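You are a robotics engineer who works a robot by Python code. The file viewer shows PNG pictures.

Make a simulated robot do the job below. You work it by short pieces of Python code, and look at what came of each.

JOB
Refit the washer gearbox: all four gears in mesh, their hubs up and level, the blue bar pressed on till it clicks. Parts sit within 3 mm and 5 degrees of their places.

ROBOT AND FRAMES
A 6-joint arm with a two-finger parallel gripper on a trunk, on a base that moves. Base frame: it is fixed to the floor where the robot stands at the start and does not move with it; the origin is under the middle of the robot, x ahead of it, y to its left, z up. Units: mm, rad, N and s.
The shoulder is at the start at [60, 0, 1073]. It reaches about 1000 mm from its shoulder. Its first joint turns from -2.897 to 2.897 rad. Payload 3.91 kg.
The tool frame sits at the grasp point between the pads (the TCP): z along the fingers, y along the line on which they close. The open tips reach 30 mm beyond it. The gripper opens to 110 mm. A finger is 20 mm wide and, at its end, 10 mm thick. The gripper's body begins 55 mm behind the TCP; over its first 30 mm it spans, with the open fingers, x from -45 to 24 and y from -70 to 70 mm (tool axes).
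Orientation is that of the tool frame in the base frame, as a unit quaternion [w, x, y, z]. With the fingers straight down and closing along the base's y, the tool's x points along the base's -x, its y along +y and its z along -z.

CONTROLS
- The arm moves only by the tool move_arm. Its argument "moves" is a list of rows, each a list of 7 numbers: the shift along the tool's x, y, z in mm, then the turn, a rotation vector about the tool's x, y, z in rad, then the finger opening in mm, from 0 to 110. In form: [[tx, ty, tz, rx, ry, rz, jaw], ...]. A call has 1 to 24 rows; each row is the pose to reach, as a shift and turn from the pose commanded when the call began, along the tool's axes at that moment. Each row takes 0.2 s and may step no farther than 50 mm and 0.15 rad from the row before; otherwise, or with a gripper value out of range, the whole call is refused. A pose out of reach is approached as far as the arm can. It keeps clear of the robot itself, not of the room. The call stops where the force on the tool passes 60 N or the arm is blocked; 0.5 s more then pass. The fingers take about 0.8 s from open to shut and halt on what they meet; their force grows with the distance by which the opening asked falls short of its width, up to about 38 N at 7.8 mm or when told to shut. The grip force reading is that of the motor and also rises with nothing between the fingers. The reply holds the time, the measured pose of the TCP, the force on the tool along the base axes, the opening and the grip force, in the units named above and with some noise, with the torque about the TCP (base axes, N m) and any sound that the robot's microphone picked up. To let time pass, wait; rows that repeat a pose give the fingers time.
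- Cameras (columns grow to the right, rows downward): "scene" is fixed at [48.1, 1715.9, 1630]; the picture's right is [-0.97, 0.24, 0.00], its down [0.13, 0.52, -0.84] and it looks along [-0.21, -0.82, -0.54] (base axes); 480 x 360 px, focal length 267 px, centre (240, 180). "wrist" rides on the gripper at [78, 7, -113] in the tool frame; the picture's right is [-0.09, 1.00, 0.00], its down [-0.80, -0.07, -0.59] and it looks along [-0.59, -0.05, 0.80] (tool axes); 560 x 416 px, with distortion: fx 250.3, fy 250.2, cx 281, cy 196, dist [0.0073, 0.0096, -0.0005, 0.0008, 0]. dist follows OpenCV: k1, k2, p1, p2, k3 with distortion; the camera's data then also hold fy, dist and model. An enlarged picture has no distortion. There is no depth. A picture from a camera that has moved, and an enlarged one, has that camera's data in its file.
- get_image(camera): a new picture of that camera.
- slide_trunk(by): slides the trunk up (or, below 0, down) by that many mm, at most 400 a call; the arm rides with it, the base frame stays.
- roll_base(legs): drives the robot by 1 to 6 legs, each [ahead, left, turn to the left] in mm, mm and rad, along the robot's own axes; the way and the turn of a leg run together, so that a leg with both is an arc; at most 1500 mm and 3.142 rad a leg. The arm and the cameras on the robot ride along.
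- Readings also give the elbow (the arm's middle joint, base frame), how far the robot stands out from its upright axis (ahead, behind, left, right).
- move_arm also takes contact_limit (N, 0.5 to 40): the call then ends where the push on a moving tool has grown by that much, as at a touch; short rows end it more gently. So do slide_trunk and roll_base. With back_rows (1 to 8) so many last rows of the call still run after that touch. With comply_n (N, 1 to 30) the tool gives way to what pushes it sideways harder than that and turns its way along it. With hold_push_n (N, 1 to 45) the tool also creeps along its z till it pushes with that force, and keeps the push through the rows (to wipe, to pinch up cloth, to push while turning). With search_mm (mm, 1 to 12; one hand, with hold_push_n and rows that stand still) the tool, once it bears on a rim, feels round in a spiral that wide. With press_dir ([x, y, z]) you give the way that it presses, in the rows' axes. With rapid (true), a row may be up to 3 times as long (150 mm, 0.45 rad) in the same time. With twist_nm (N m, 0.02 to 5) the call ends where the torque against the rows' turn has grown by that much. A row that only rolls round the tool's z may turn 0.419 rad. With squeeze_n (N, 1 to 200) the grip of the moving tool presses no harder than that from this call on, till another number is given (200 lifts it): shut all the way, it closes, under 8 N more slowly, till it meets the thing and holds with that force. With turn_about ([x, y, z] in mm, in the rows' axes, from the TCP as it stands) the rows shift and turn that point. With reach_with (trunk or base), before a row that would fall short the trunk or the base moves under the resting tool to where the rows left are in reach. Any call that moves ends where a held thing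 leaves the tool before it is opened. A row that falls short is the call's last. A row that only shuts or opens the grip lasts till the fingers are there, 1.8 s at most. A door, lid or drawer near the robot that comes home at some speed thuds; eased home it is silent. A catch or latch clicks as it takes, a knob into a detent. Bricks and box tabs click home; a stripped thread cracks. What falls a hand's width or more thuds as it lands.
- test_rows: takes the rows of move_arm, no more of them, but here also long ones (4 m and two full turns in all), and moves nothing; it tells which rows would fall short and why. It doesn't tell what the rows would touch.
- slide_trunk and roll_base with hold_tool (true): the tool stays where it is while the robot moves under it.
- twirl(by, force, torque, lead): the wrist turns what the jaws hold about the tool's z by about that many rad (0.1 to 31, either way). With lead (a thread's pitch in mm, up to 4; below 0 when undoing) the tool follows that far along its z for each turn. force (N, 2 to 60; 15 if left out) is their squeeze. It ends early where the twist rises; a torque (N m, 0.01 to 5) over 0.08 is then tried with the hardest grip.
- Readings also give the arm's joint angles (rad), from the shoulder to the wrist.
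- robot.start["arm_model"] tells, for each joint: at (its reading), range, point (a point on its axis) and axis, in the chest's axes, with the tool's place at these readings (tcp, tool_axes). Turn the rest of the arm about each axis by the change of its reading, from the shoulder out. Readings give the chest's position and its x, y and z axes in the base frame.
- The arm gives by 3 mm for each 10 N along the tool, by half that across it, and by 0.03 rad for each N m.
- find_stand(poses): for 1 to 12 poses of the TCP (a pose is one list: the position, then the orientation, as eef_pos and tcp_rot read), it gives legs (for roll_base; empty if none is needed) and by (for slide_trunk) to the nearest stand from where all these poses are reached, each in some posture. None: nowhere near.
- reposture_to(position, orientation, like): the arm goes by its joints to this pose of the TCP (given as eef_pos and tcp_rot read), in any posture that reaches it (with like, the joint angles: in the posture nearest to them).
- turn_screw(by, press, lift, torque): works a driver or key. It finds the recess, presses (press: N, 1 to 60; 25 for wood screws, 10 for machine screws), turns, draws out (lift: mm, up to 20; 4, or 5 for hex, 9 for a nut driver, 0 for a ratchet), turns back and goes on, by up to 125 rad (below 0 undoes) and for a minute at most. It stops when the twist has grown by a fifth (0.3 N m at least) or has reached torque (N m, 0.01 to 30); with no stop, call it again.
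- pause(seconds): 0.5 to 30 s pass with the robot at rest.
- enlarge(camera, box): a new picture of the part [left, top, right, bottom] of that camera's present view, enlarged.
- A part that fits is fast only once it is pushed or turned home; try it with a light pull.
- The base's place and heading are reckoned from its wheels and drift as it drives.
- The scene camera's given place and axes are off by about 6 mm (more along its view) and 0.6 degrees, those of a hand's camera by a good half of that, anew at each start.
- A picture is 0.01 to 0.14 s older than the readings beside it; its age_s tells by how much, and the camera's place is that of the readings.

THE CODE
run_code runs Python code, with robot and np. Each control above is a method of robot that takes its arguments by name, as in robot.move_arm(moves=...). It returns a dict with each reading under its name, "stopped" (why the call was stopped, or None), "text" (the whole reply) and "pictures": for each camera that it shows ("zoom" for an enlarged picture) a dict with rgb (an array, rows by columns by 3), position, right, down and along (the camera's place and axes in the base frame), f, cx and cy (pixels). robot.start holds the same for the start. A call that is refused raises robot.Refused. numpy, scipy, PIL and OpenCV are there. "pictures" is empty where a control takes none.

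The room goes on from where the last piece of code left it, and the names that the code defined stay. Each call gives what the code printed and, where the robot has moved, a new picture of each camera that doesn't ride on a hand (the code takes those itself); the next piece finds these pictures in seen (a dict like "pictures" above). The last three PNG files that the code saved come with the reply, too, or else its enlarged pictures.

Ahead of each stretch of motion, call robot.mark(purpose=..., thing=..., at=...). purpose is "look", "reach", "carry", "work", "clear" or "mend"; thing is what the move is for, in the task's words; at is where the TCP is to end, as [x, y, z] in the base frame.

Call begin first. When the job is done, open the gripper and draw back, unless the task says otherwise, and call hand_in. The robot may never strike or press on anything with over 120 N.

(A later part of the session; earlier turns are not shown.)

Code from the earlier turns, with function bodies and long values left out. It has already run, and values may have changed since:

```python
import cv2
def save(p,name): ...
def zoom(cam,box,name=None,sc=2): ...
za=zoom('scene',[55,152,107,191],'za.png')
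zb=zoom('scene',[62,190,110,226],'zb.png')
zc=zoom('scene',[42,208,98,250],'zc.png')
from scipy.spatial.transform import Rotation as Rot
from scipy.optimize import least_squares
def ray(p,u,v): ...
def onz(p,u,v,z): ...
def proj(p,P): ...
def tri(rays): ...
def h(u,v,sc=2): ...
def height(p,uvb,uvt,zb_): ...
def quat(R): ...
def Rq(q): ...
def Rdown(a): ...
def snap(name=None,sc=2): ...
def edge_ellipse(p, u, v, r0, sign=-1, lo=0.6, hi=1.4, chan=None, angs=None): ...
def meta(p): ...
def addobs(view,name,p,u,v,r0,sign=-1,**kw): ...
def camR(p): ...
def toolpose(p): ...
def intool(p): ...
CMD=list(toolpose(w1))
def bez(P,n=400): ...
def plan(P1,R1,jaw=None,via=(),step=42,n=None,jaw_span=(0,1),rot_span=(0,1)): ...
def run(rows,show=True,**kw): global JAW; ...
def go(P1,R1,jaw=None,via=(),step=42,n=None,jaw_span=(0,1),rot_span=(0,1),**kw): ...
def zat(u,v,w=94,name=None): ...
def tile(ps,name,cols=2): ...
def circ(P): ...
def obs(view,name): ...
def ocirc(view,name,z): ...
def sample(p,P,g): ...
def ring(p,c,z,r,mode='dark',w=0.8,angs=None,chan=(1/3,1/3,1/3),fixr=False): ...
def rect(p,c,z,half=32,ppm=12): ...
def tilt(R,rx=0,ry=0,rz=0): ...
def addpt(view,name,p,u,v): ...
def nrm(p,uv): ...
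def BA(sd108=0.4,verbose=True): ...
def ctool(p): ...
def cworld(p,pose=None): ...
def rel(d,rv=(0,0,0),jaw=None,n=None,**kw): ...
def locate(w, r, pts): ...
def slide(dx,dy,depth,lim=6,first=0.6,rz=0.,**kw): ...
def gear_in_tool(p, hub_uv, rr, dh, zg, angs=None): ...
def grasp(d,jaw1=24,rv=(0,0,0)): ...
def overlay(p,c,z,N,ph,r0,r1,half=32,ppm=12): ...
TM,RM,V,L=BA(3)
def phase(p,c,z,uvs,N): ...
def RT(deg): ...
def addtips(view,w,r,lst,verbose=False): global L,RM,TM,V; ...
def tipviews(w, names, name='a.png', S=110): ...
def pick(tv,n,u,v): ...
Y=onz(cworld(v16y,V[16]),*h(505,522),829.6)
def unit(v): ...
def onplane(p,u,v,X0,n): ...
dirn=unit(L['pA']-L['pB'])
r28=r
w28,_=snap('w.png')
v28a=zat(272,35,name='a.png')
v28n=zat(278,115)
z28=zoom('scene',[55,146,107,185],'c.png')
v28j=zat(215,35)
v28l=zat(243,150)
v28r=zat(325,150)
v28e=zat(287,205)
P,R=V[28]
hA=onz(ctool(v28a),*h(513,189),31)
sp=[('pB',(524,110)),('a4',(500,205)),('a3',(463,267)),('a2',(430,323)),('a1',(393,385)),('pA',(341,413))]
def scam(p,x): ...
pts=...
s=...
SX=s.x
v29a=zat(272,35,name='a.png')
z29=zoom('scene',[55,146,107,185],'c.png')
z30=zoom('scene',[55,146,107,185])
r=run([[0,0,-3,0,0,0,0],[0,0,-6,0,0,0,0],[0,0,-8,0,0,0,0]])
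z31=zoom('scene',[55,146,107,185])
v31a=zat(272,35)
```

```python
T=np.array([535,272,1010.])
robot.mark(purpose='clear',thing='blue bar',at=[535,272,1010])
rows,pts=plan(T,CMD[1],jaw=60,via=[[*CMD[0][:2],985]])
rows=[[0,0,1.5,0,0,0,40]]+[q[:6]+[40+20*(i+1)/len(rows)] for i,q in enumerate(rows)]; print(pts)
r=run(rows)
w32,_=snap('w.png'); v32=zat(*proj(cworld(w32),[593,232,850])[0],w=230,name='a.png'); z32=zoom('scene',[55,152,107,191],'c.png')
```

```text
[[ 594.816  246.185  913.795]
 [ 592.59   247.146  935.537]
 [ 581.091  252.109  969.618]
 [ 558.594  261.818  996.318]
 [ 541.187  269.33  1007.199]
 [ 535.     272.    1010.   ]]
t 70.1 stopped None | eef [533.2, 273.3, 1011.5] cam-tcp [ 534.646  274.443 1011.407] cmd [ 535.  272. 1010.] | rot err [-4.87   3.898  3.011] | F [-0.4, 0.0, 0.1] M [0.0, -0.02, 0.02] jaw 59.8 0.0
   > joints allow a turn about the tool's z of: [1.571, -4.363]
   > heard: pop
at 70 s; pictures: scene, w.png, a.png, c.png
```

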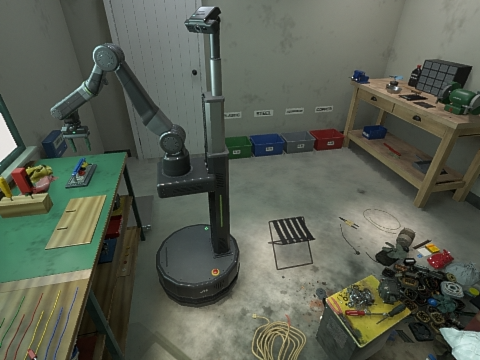

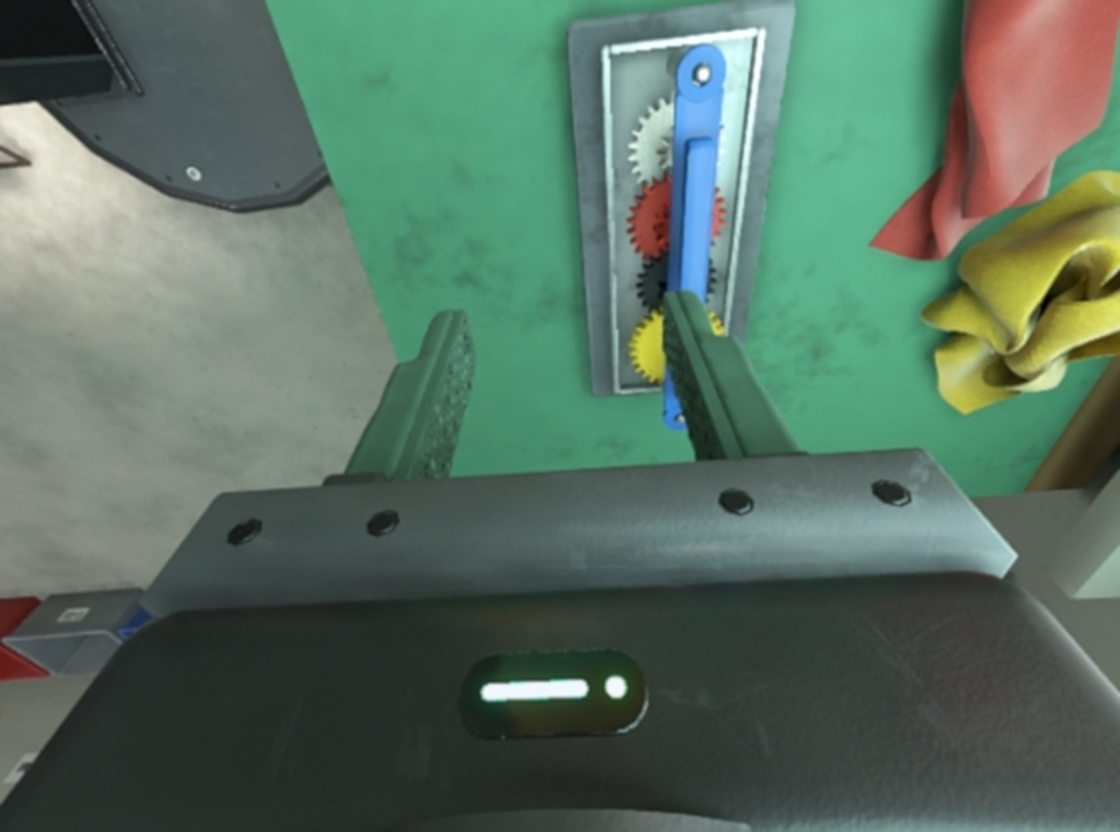

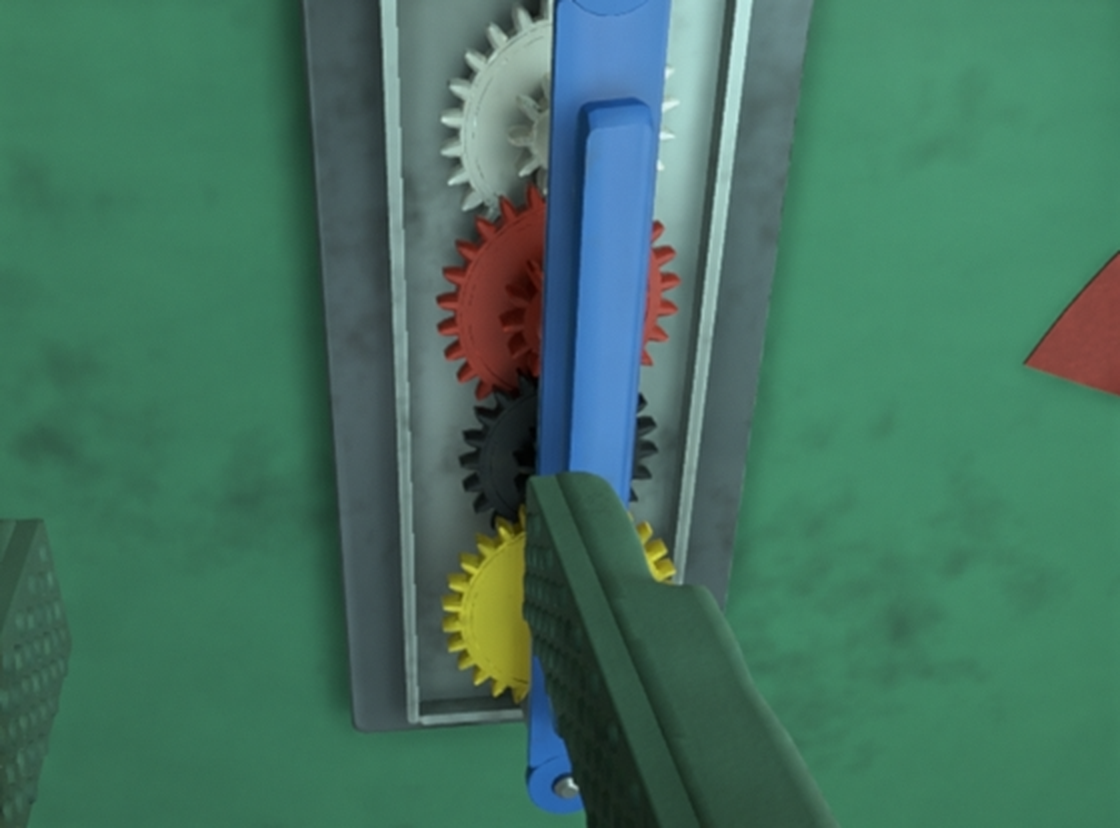

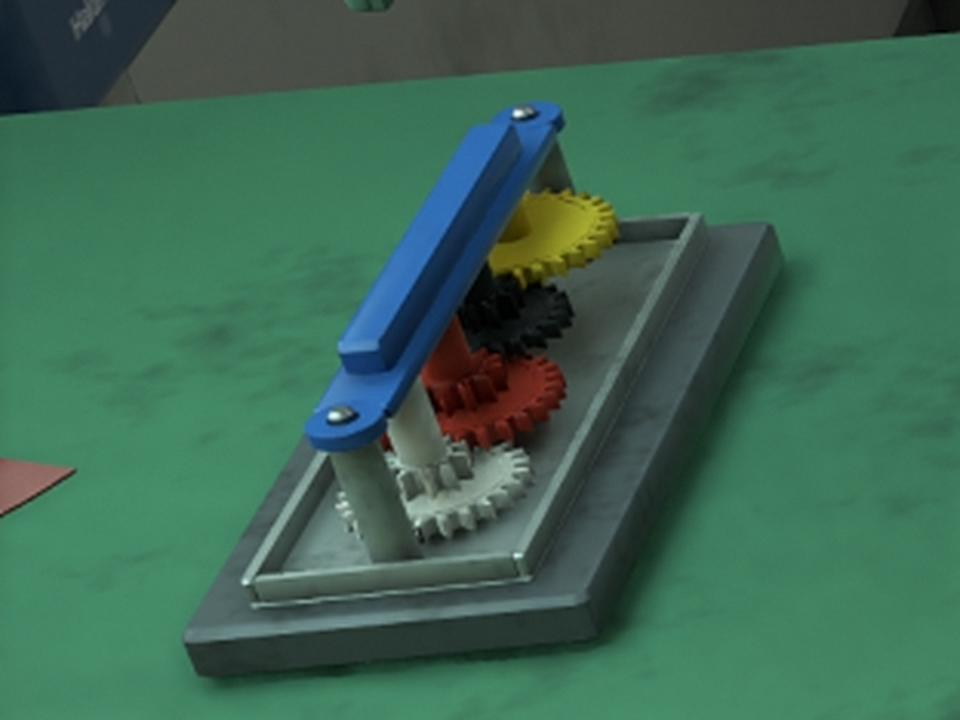

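```python
z33=zoom('scene',[55,146,107,185])
def crop(p,b,s=6): return cv2.resize(p['rgb'][b[1]:b[3],b[0]:b[2]],None,fx=s,fy=s,interpolation=cv2.INTER_CUBIC)
bA_=(135,240,215,300); bB_=(225,90,305,150)
tile([crop(z31,bA_),crop(z33,bA_),crop(z31,bB_),crop(z33,bB_)],'a.png')
def blue(p): im=p['rgb'].astype(np.float32); return np.clip((im[...,2]-im[...,1])/(im.sum(2)+1),0,0.15)
def barshift(p,q):
    for b in [(145,255,200,290),(255,100,290,122)]:
        W=np.eye(2,3,dtype=np.float32); cc,W=cv2.findTransformECC(blue(p)[b[1]:b[3],b[0]:b[2]],blue(q)[b[1]:b[3],b[0]:b[2]],W,cv2.MOTION_TRANSLATION); print(round(cc,3),W[:,2])
barshift(z31,z33); barshift(z30,z31); barshift(z29,z31)
print('px per mm up',[proj(scam(z31,SX),L[n]+[0,0,1])-proj(scam(z31,SX),L[n]) for n in('pA','pB')])
```

```text
0.977 [-0.587 -1.394]
0.969 [-0.329 -1.591]
0.999 [-0.157 -0.117]
0.999 [0.099 0.077]
0.999 [-0.152 -0.077]
0.999 [0.14  0.077]
px per mm up [array([[-0.589, -1.477]]), array([[-0.5  , -1.386]])]
at 70 s; pictures: a.png
```

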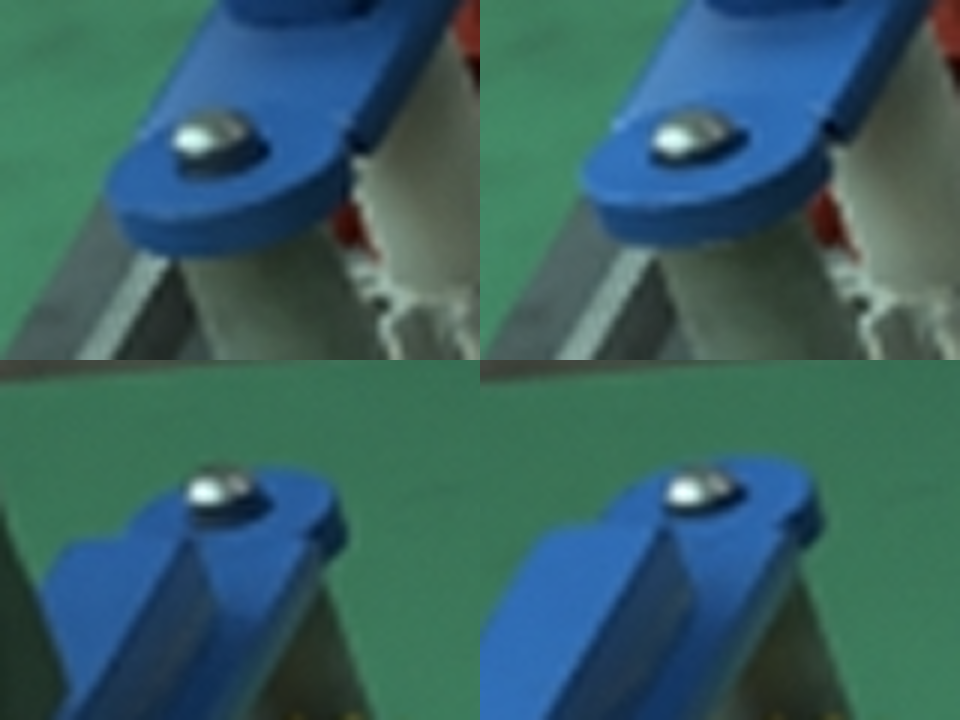

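```python
T=np.array([595.0,246.8,905.0])
robot.mark(purpose='mend',thing='blue bar',at=[594.3,248,904])
rows,pts=plan(T,CMD[1],jaw=28,via=[[*T[:2],975],[*T[:2],950]]); print(pts)
r=run(rows); r34=r
w34,_=snap('w.png'); v34a=zat(272,35,name='a.png')
```

```text
[[ 540.988  269.485 1006.418]
 [ 558.388  262.177  994.646]
 [ 583.091  251.802  969.287]
 [ 594.144  247.16   934.64 ]
 [ 594.989  246.805  912.417]
 [ 595.     246.8    905.   ]]
t 72.0 stopped None | eef [593.9, 248.6, 905.8] cam-tcp [595.552 247.7   904.815] cmd [595.  246.8 905. ] | rot err [-5.379  1.189  1.715] | F [0.1, 0.5, 1.0] M [0.01, -0.02, -0.04] jaw 27.0 0.1
   > joints allow a turn about the tool's z of: [1.571, -4.363]
at 72 s; pictures: scene, w.png, a.png
```

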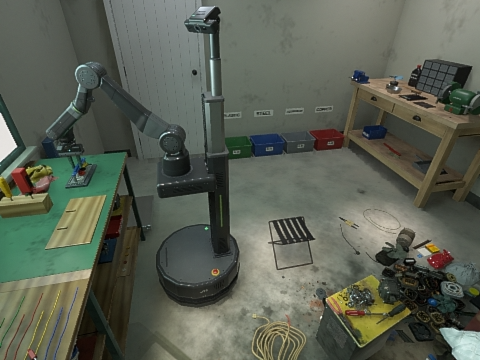

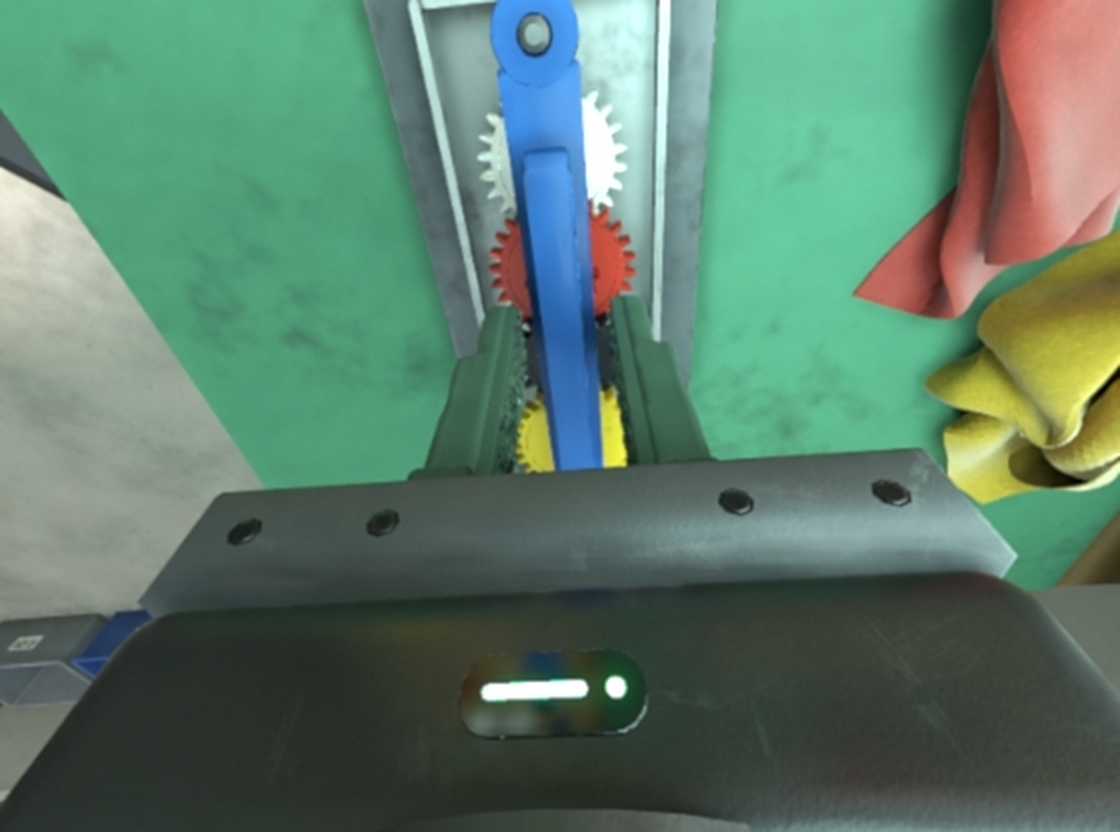

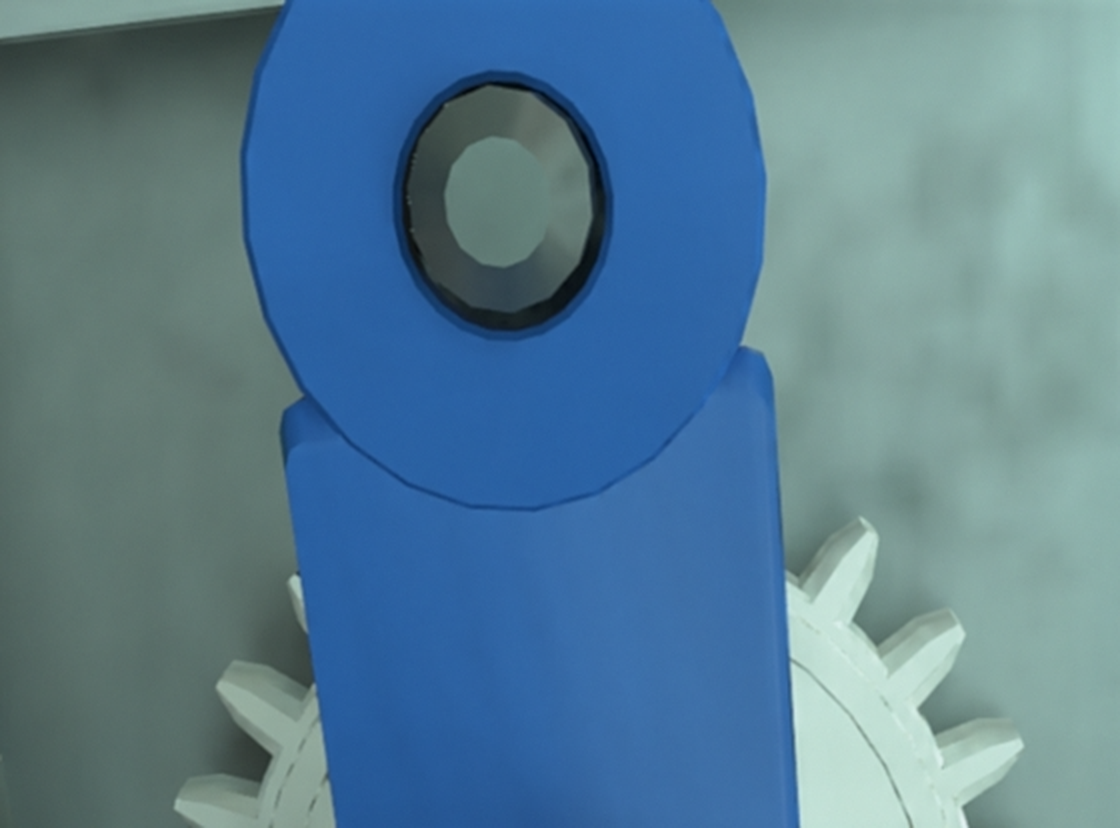

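```python
r=run([[0,0,0,0,0,0,0]])
r=run([[0,0,2,0,0,0,0],[0,0,4,0,0,0,0],[0,0,6,0,0,0,0]]); z35=zoom('scene',[55,146,107,185])
barshift(z31,z35); tile([crop(z31,bA_),crop(z35,bA_),crop(z31,bB_),crop(z35,bB_)],'a.png')
```

```text
t 72.6 stopped None | eef [593.8, 248.6, 905.9] cam-tcp [595.436 247.683 904.97 ] cmd [595.  246.8 905. ] | rot err [-4.619  2.381  1.949] | F [-0.5, 0.3, -0.7] M [-0.02, 0.01, 0.0] jaw 11.1 38.1
   > mean force: [-0.33, 0.15, -0.05]
   > joints allow a turn about the tool's z of: [1.571, -4.363]
t 73.5 stopped None | eef [593.9, 249.6, 904.0] cam-tcp [595.563 248.919 904.242] cmd [594.991 246.818 899.   ] | rot err [-4.364  1.716  1.338] | F [-2.0, 1.0, 11.1] M [-0.02, 0.07, 0.03] jaw 11.1 38.1
   > joints allow a turn about the tool's z of: [1.571, -4.363]
   > heard: snap
0.999 [0.034 0.299]
0.999 [ 0.042 -0.232]
at 74 s; pictures: scene, a.png
```

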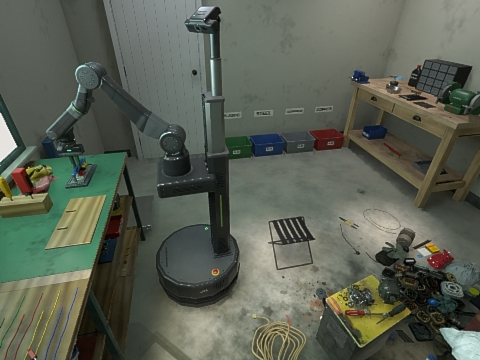

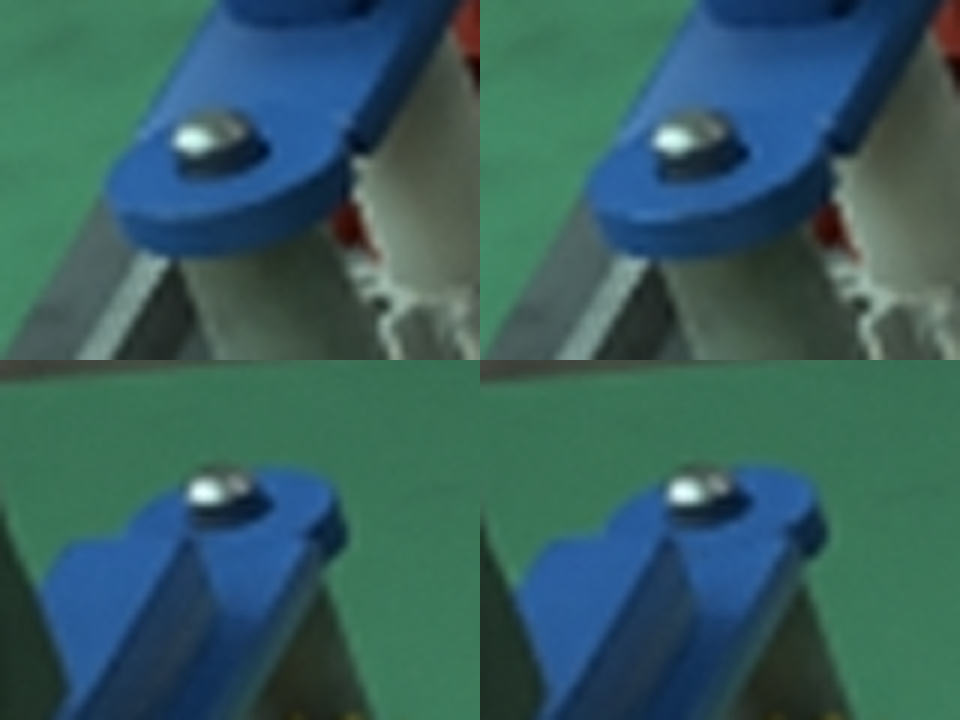

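```python
robot.mark(purpose='work',thing='blue bar',at=[594.5,249,904])
r=run([[0,0,-3,0,0,0,0],[0,0,-6.3,0,0,0,0]]); z36=zoom('scene',[55,146,107,185]); barshift(z35,z36); tile([crop(z35,bA_),crop(z36,bA_),crop(z35,bB_),crop(z36,bB_)],'a.png')
```

```text
t 74.6 stopped None | eef [593.9, 249.5, 904.0] cam-tcp [593.945 249.645 905.037] cmd [595.    246.799 905.3  ] | rot err [-3.199  0.433  1.807] | F [0.8, 5.0, -3.2] M [0.03, -0.08, 0.04] jaw 11.1 37.7
   > joints allow a turn about the tool's z of: [1.571, -4.363]
0.996 [-0.109 -0.294]
0.997 [0.023 0.181]
at 75 s; pictures: scene, a.png
```

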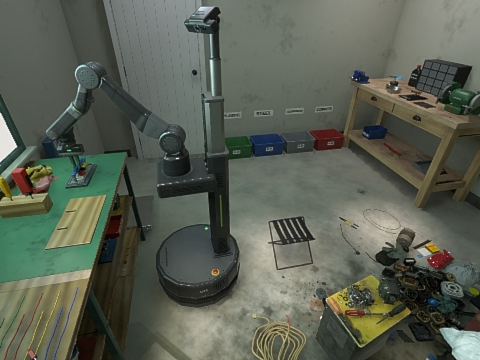

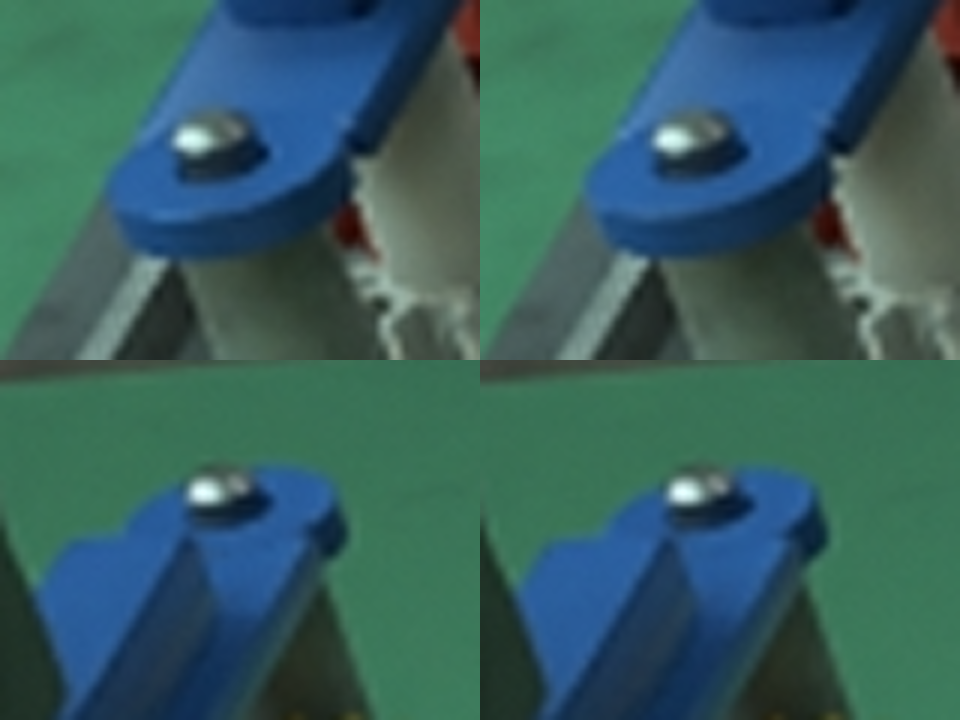

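```python
T=np.array([520,275,1010.])
robot.mark(purpose='clear',thing='blue bar',at=[520,275,1010])
r=run([[0.8,0,1.3,0,0,0,0],[0.8,0,1.3,0,0,0,44]])
assert r['gripper_width']>35
rows,pts=plan(T,CMD[1],jaw=44,via=[[*CMD[0][:2],990]])
r=run(rows)
w37,_=snap(); v37=zat(*proj(cworld(w37),[593,245,850])[0],w=280,name='b.png'); z37=zoom('scene',[55,146,107,185],'c.png')
barshift(z36,z37); tile([crop(z36,bA_),crop(z37,bA_),crop(z36,bB_),crop(z37,bB_)],'a.png')
```

```text
t 76.1 stopped None | eef [594.1, 249.0, 903.4] cam-tcp [593.237 248.684 904.273] cmd [595.041 247.602 904.002] | rot err [-2.007  2.9    1.436] | F [0.4, -0.1, 0.0] M [-0.01, 0.02, -0.01] jaw 43.6 0.1
   > joints allow a turn about the tool's z of: [1.571, -4.363]
t 77.9 stopped None | eef [519.9, 276.8, 1011.2] cam-tcp [ 519.623  278.361 1010.38 ] cmd [ 520.  275. 1010.] | rot err [-2.273  1.715  0.818] | F [-0.9, -0.1, -1.0] M [0.01, 0.01, 0.03] jaw 43.6 0.0
   > joints allow a turn about the tool's z of: [1.571, -4.363]
0.999 [0.046 0.083]
0.999 [ 0.01 -0.17]
at 78 s; pictures: scene, b.png, c.png, a.png
```

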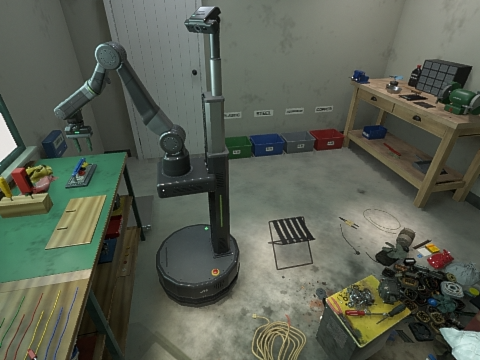

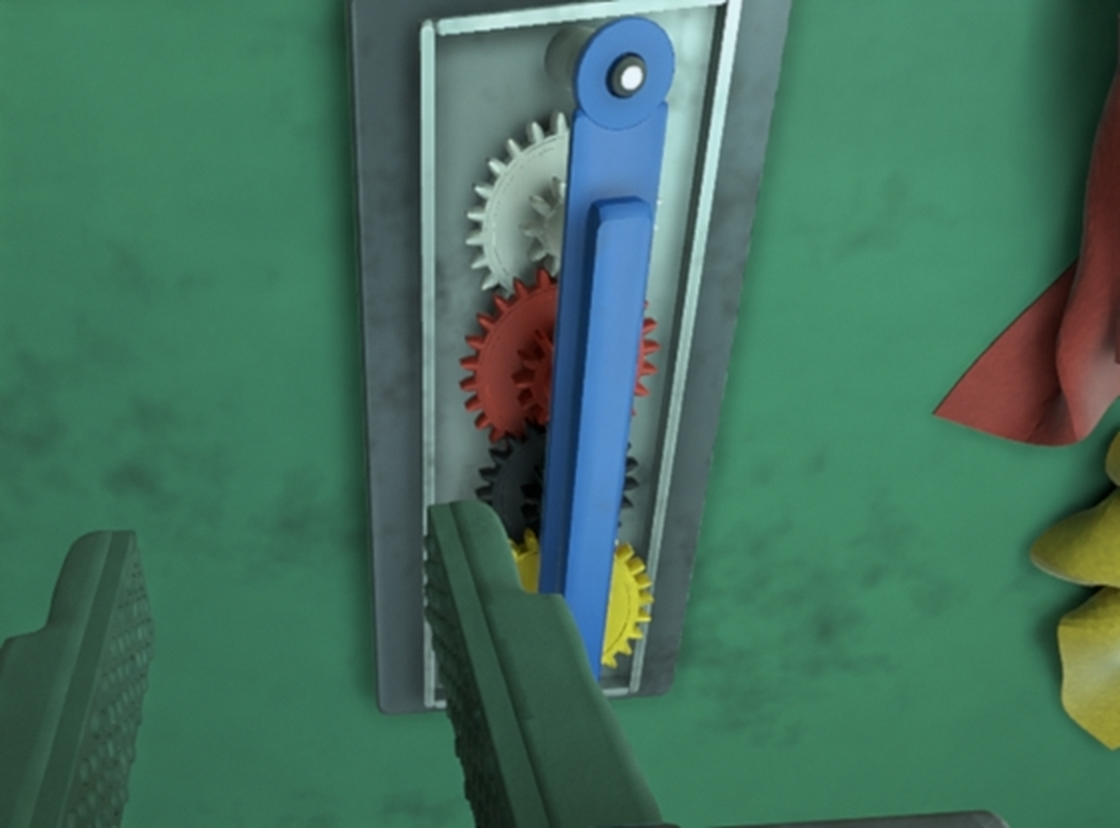

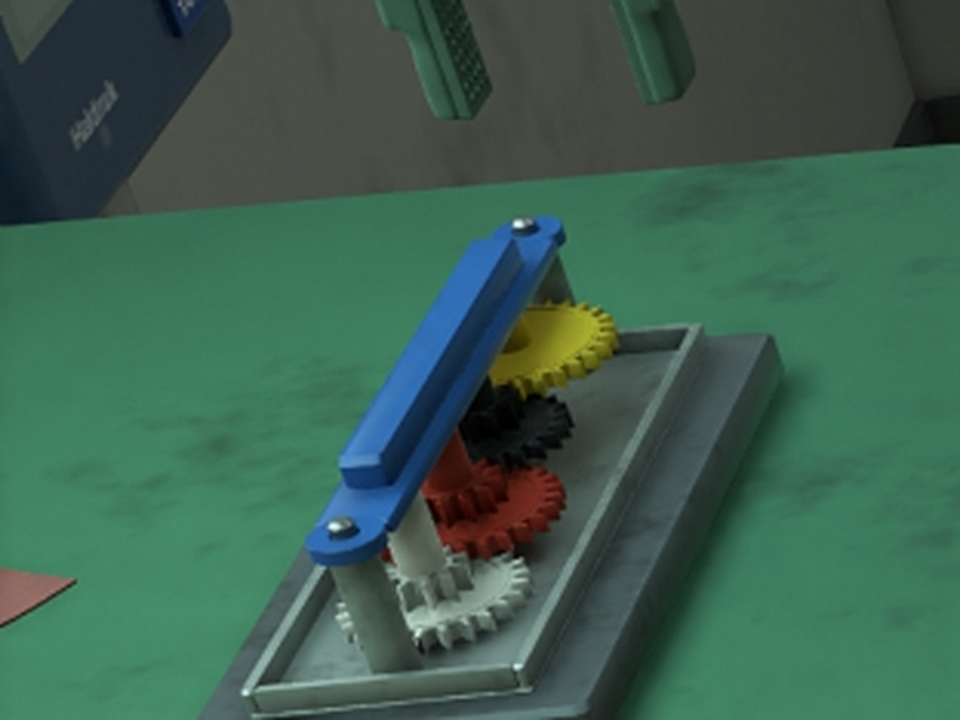

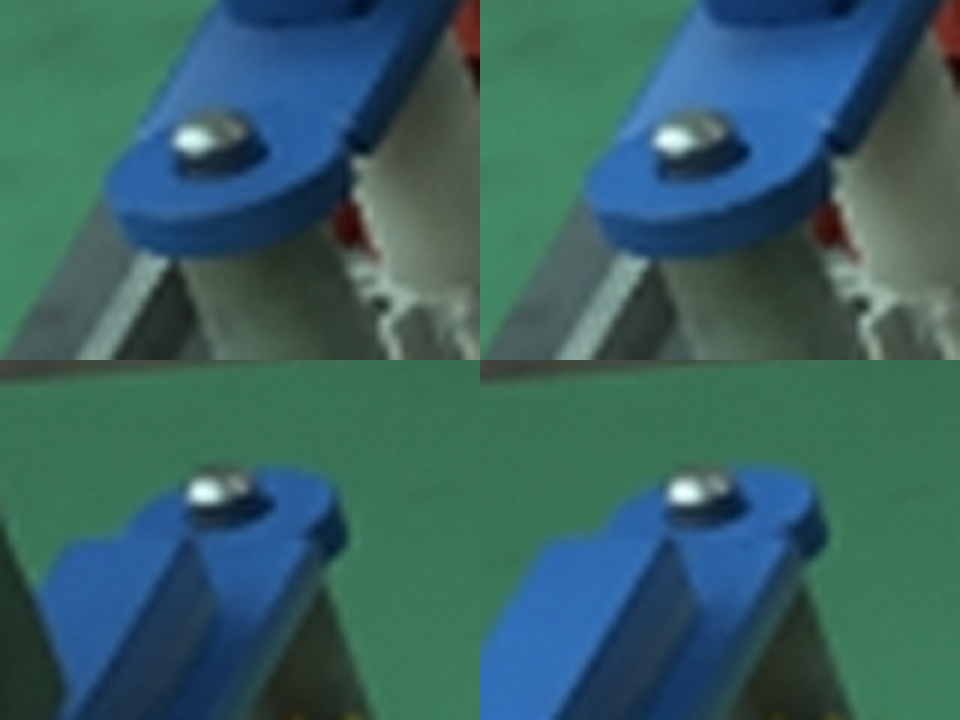

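Request:
hand_in()

```text
Handed in.
```

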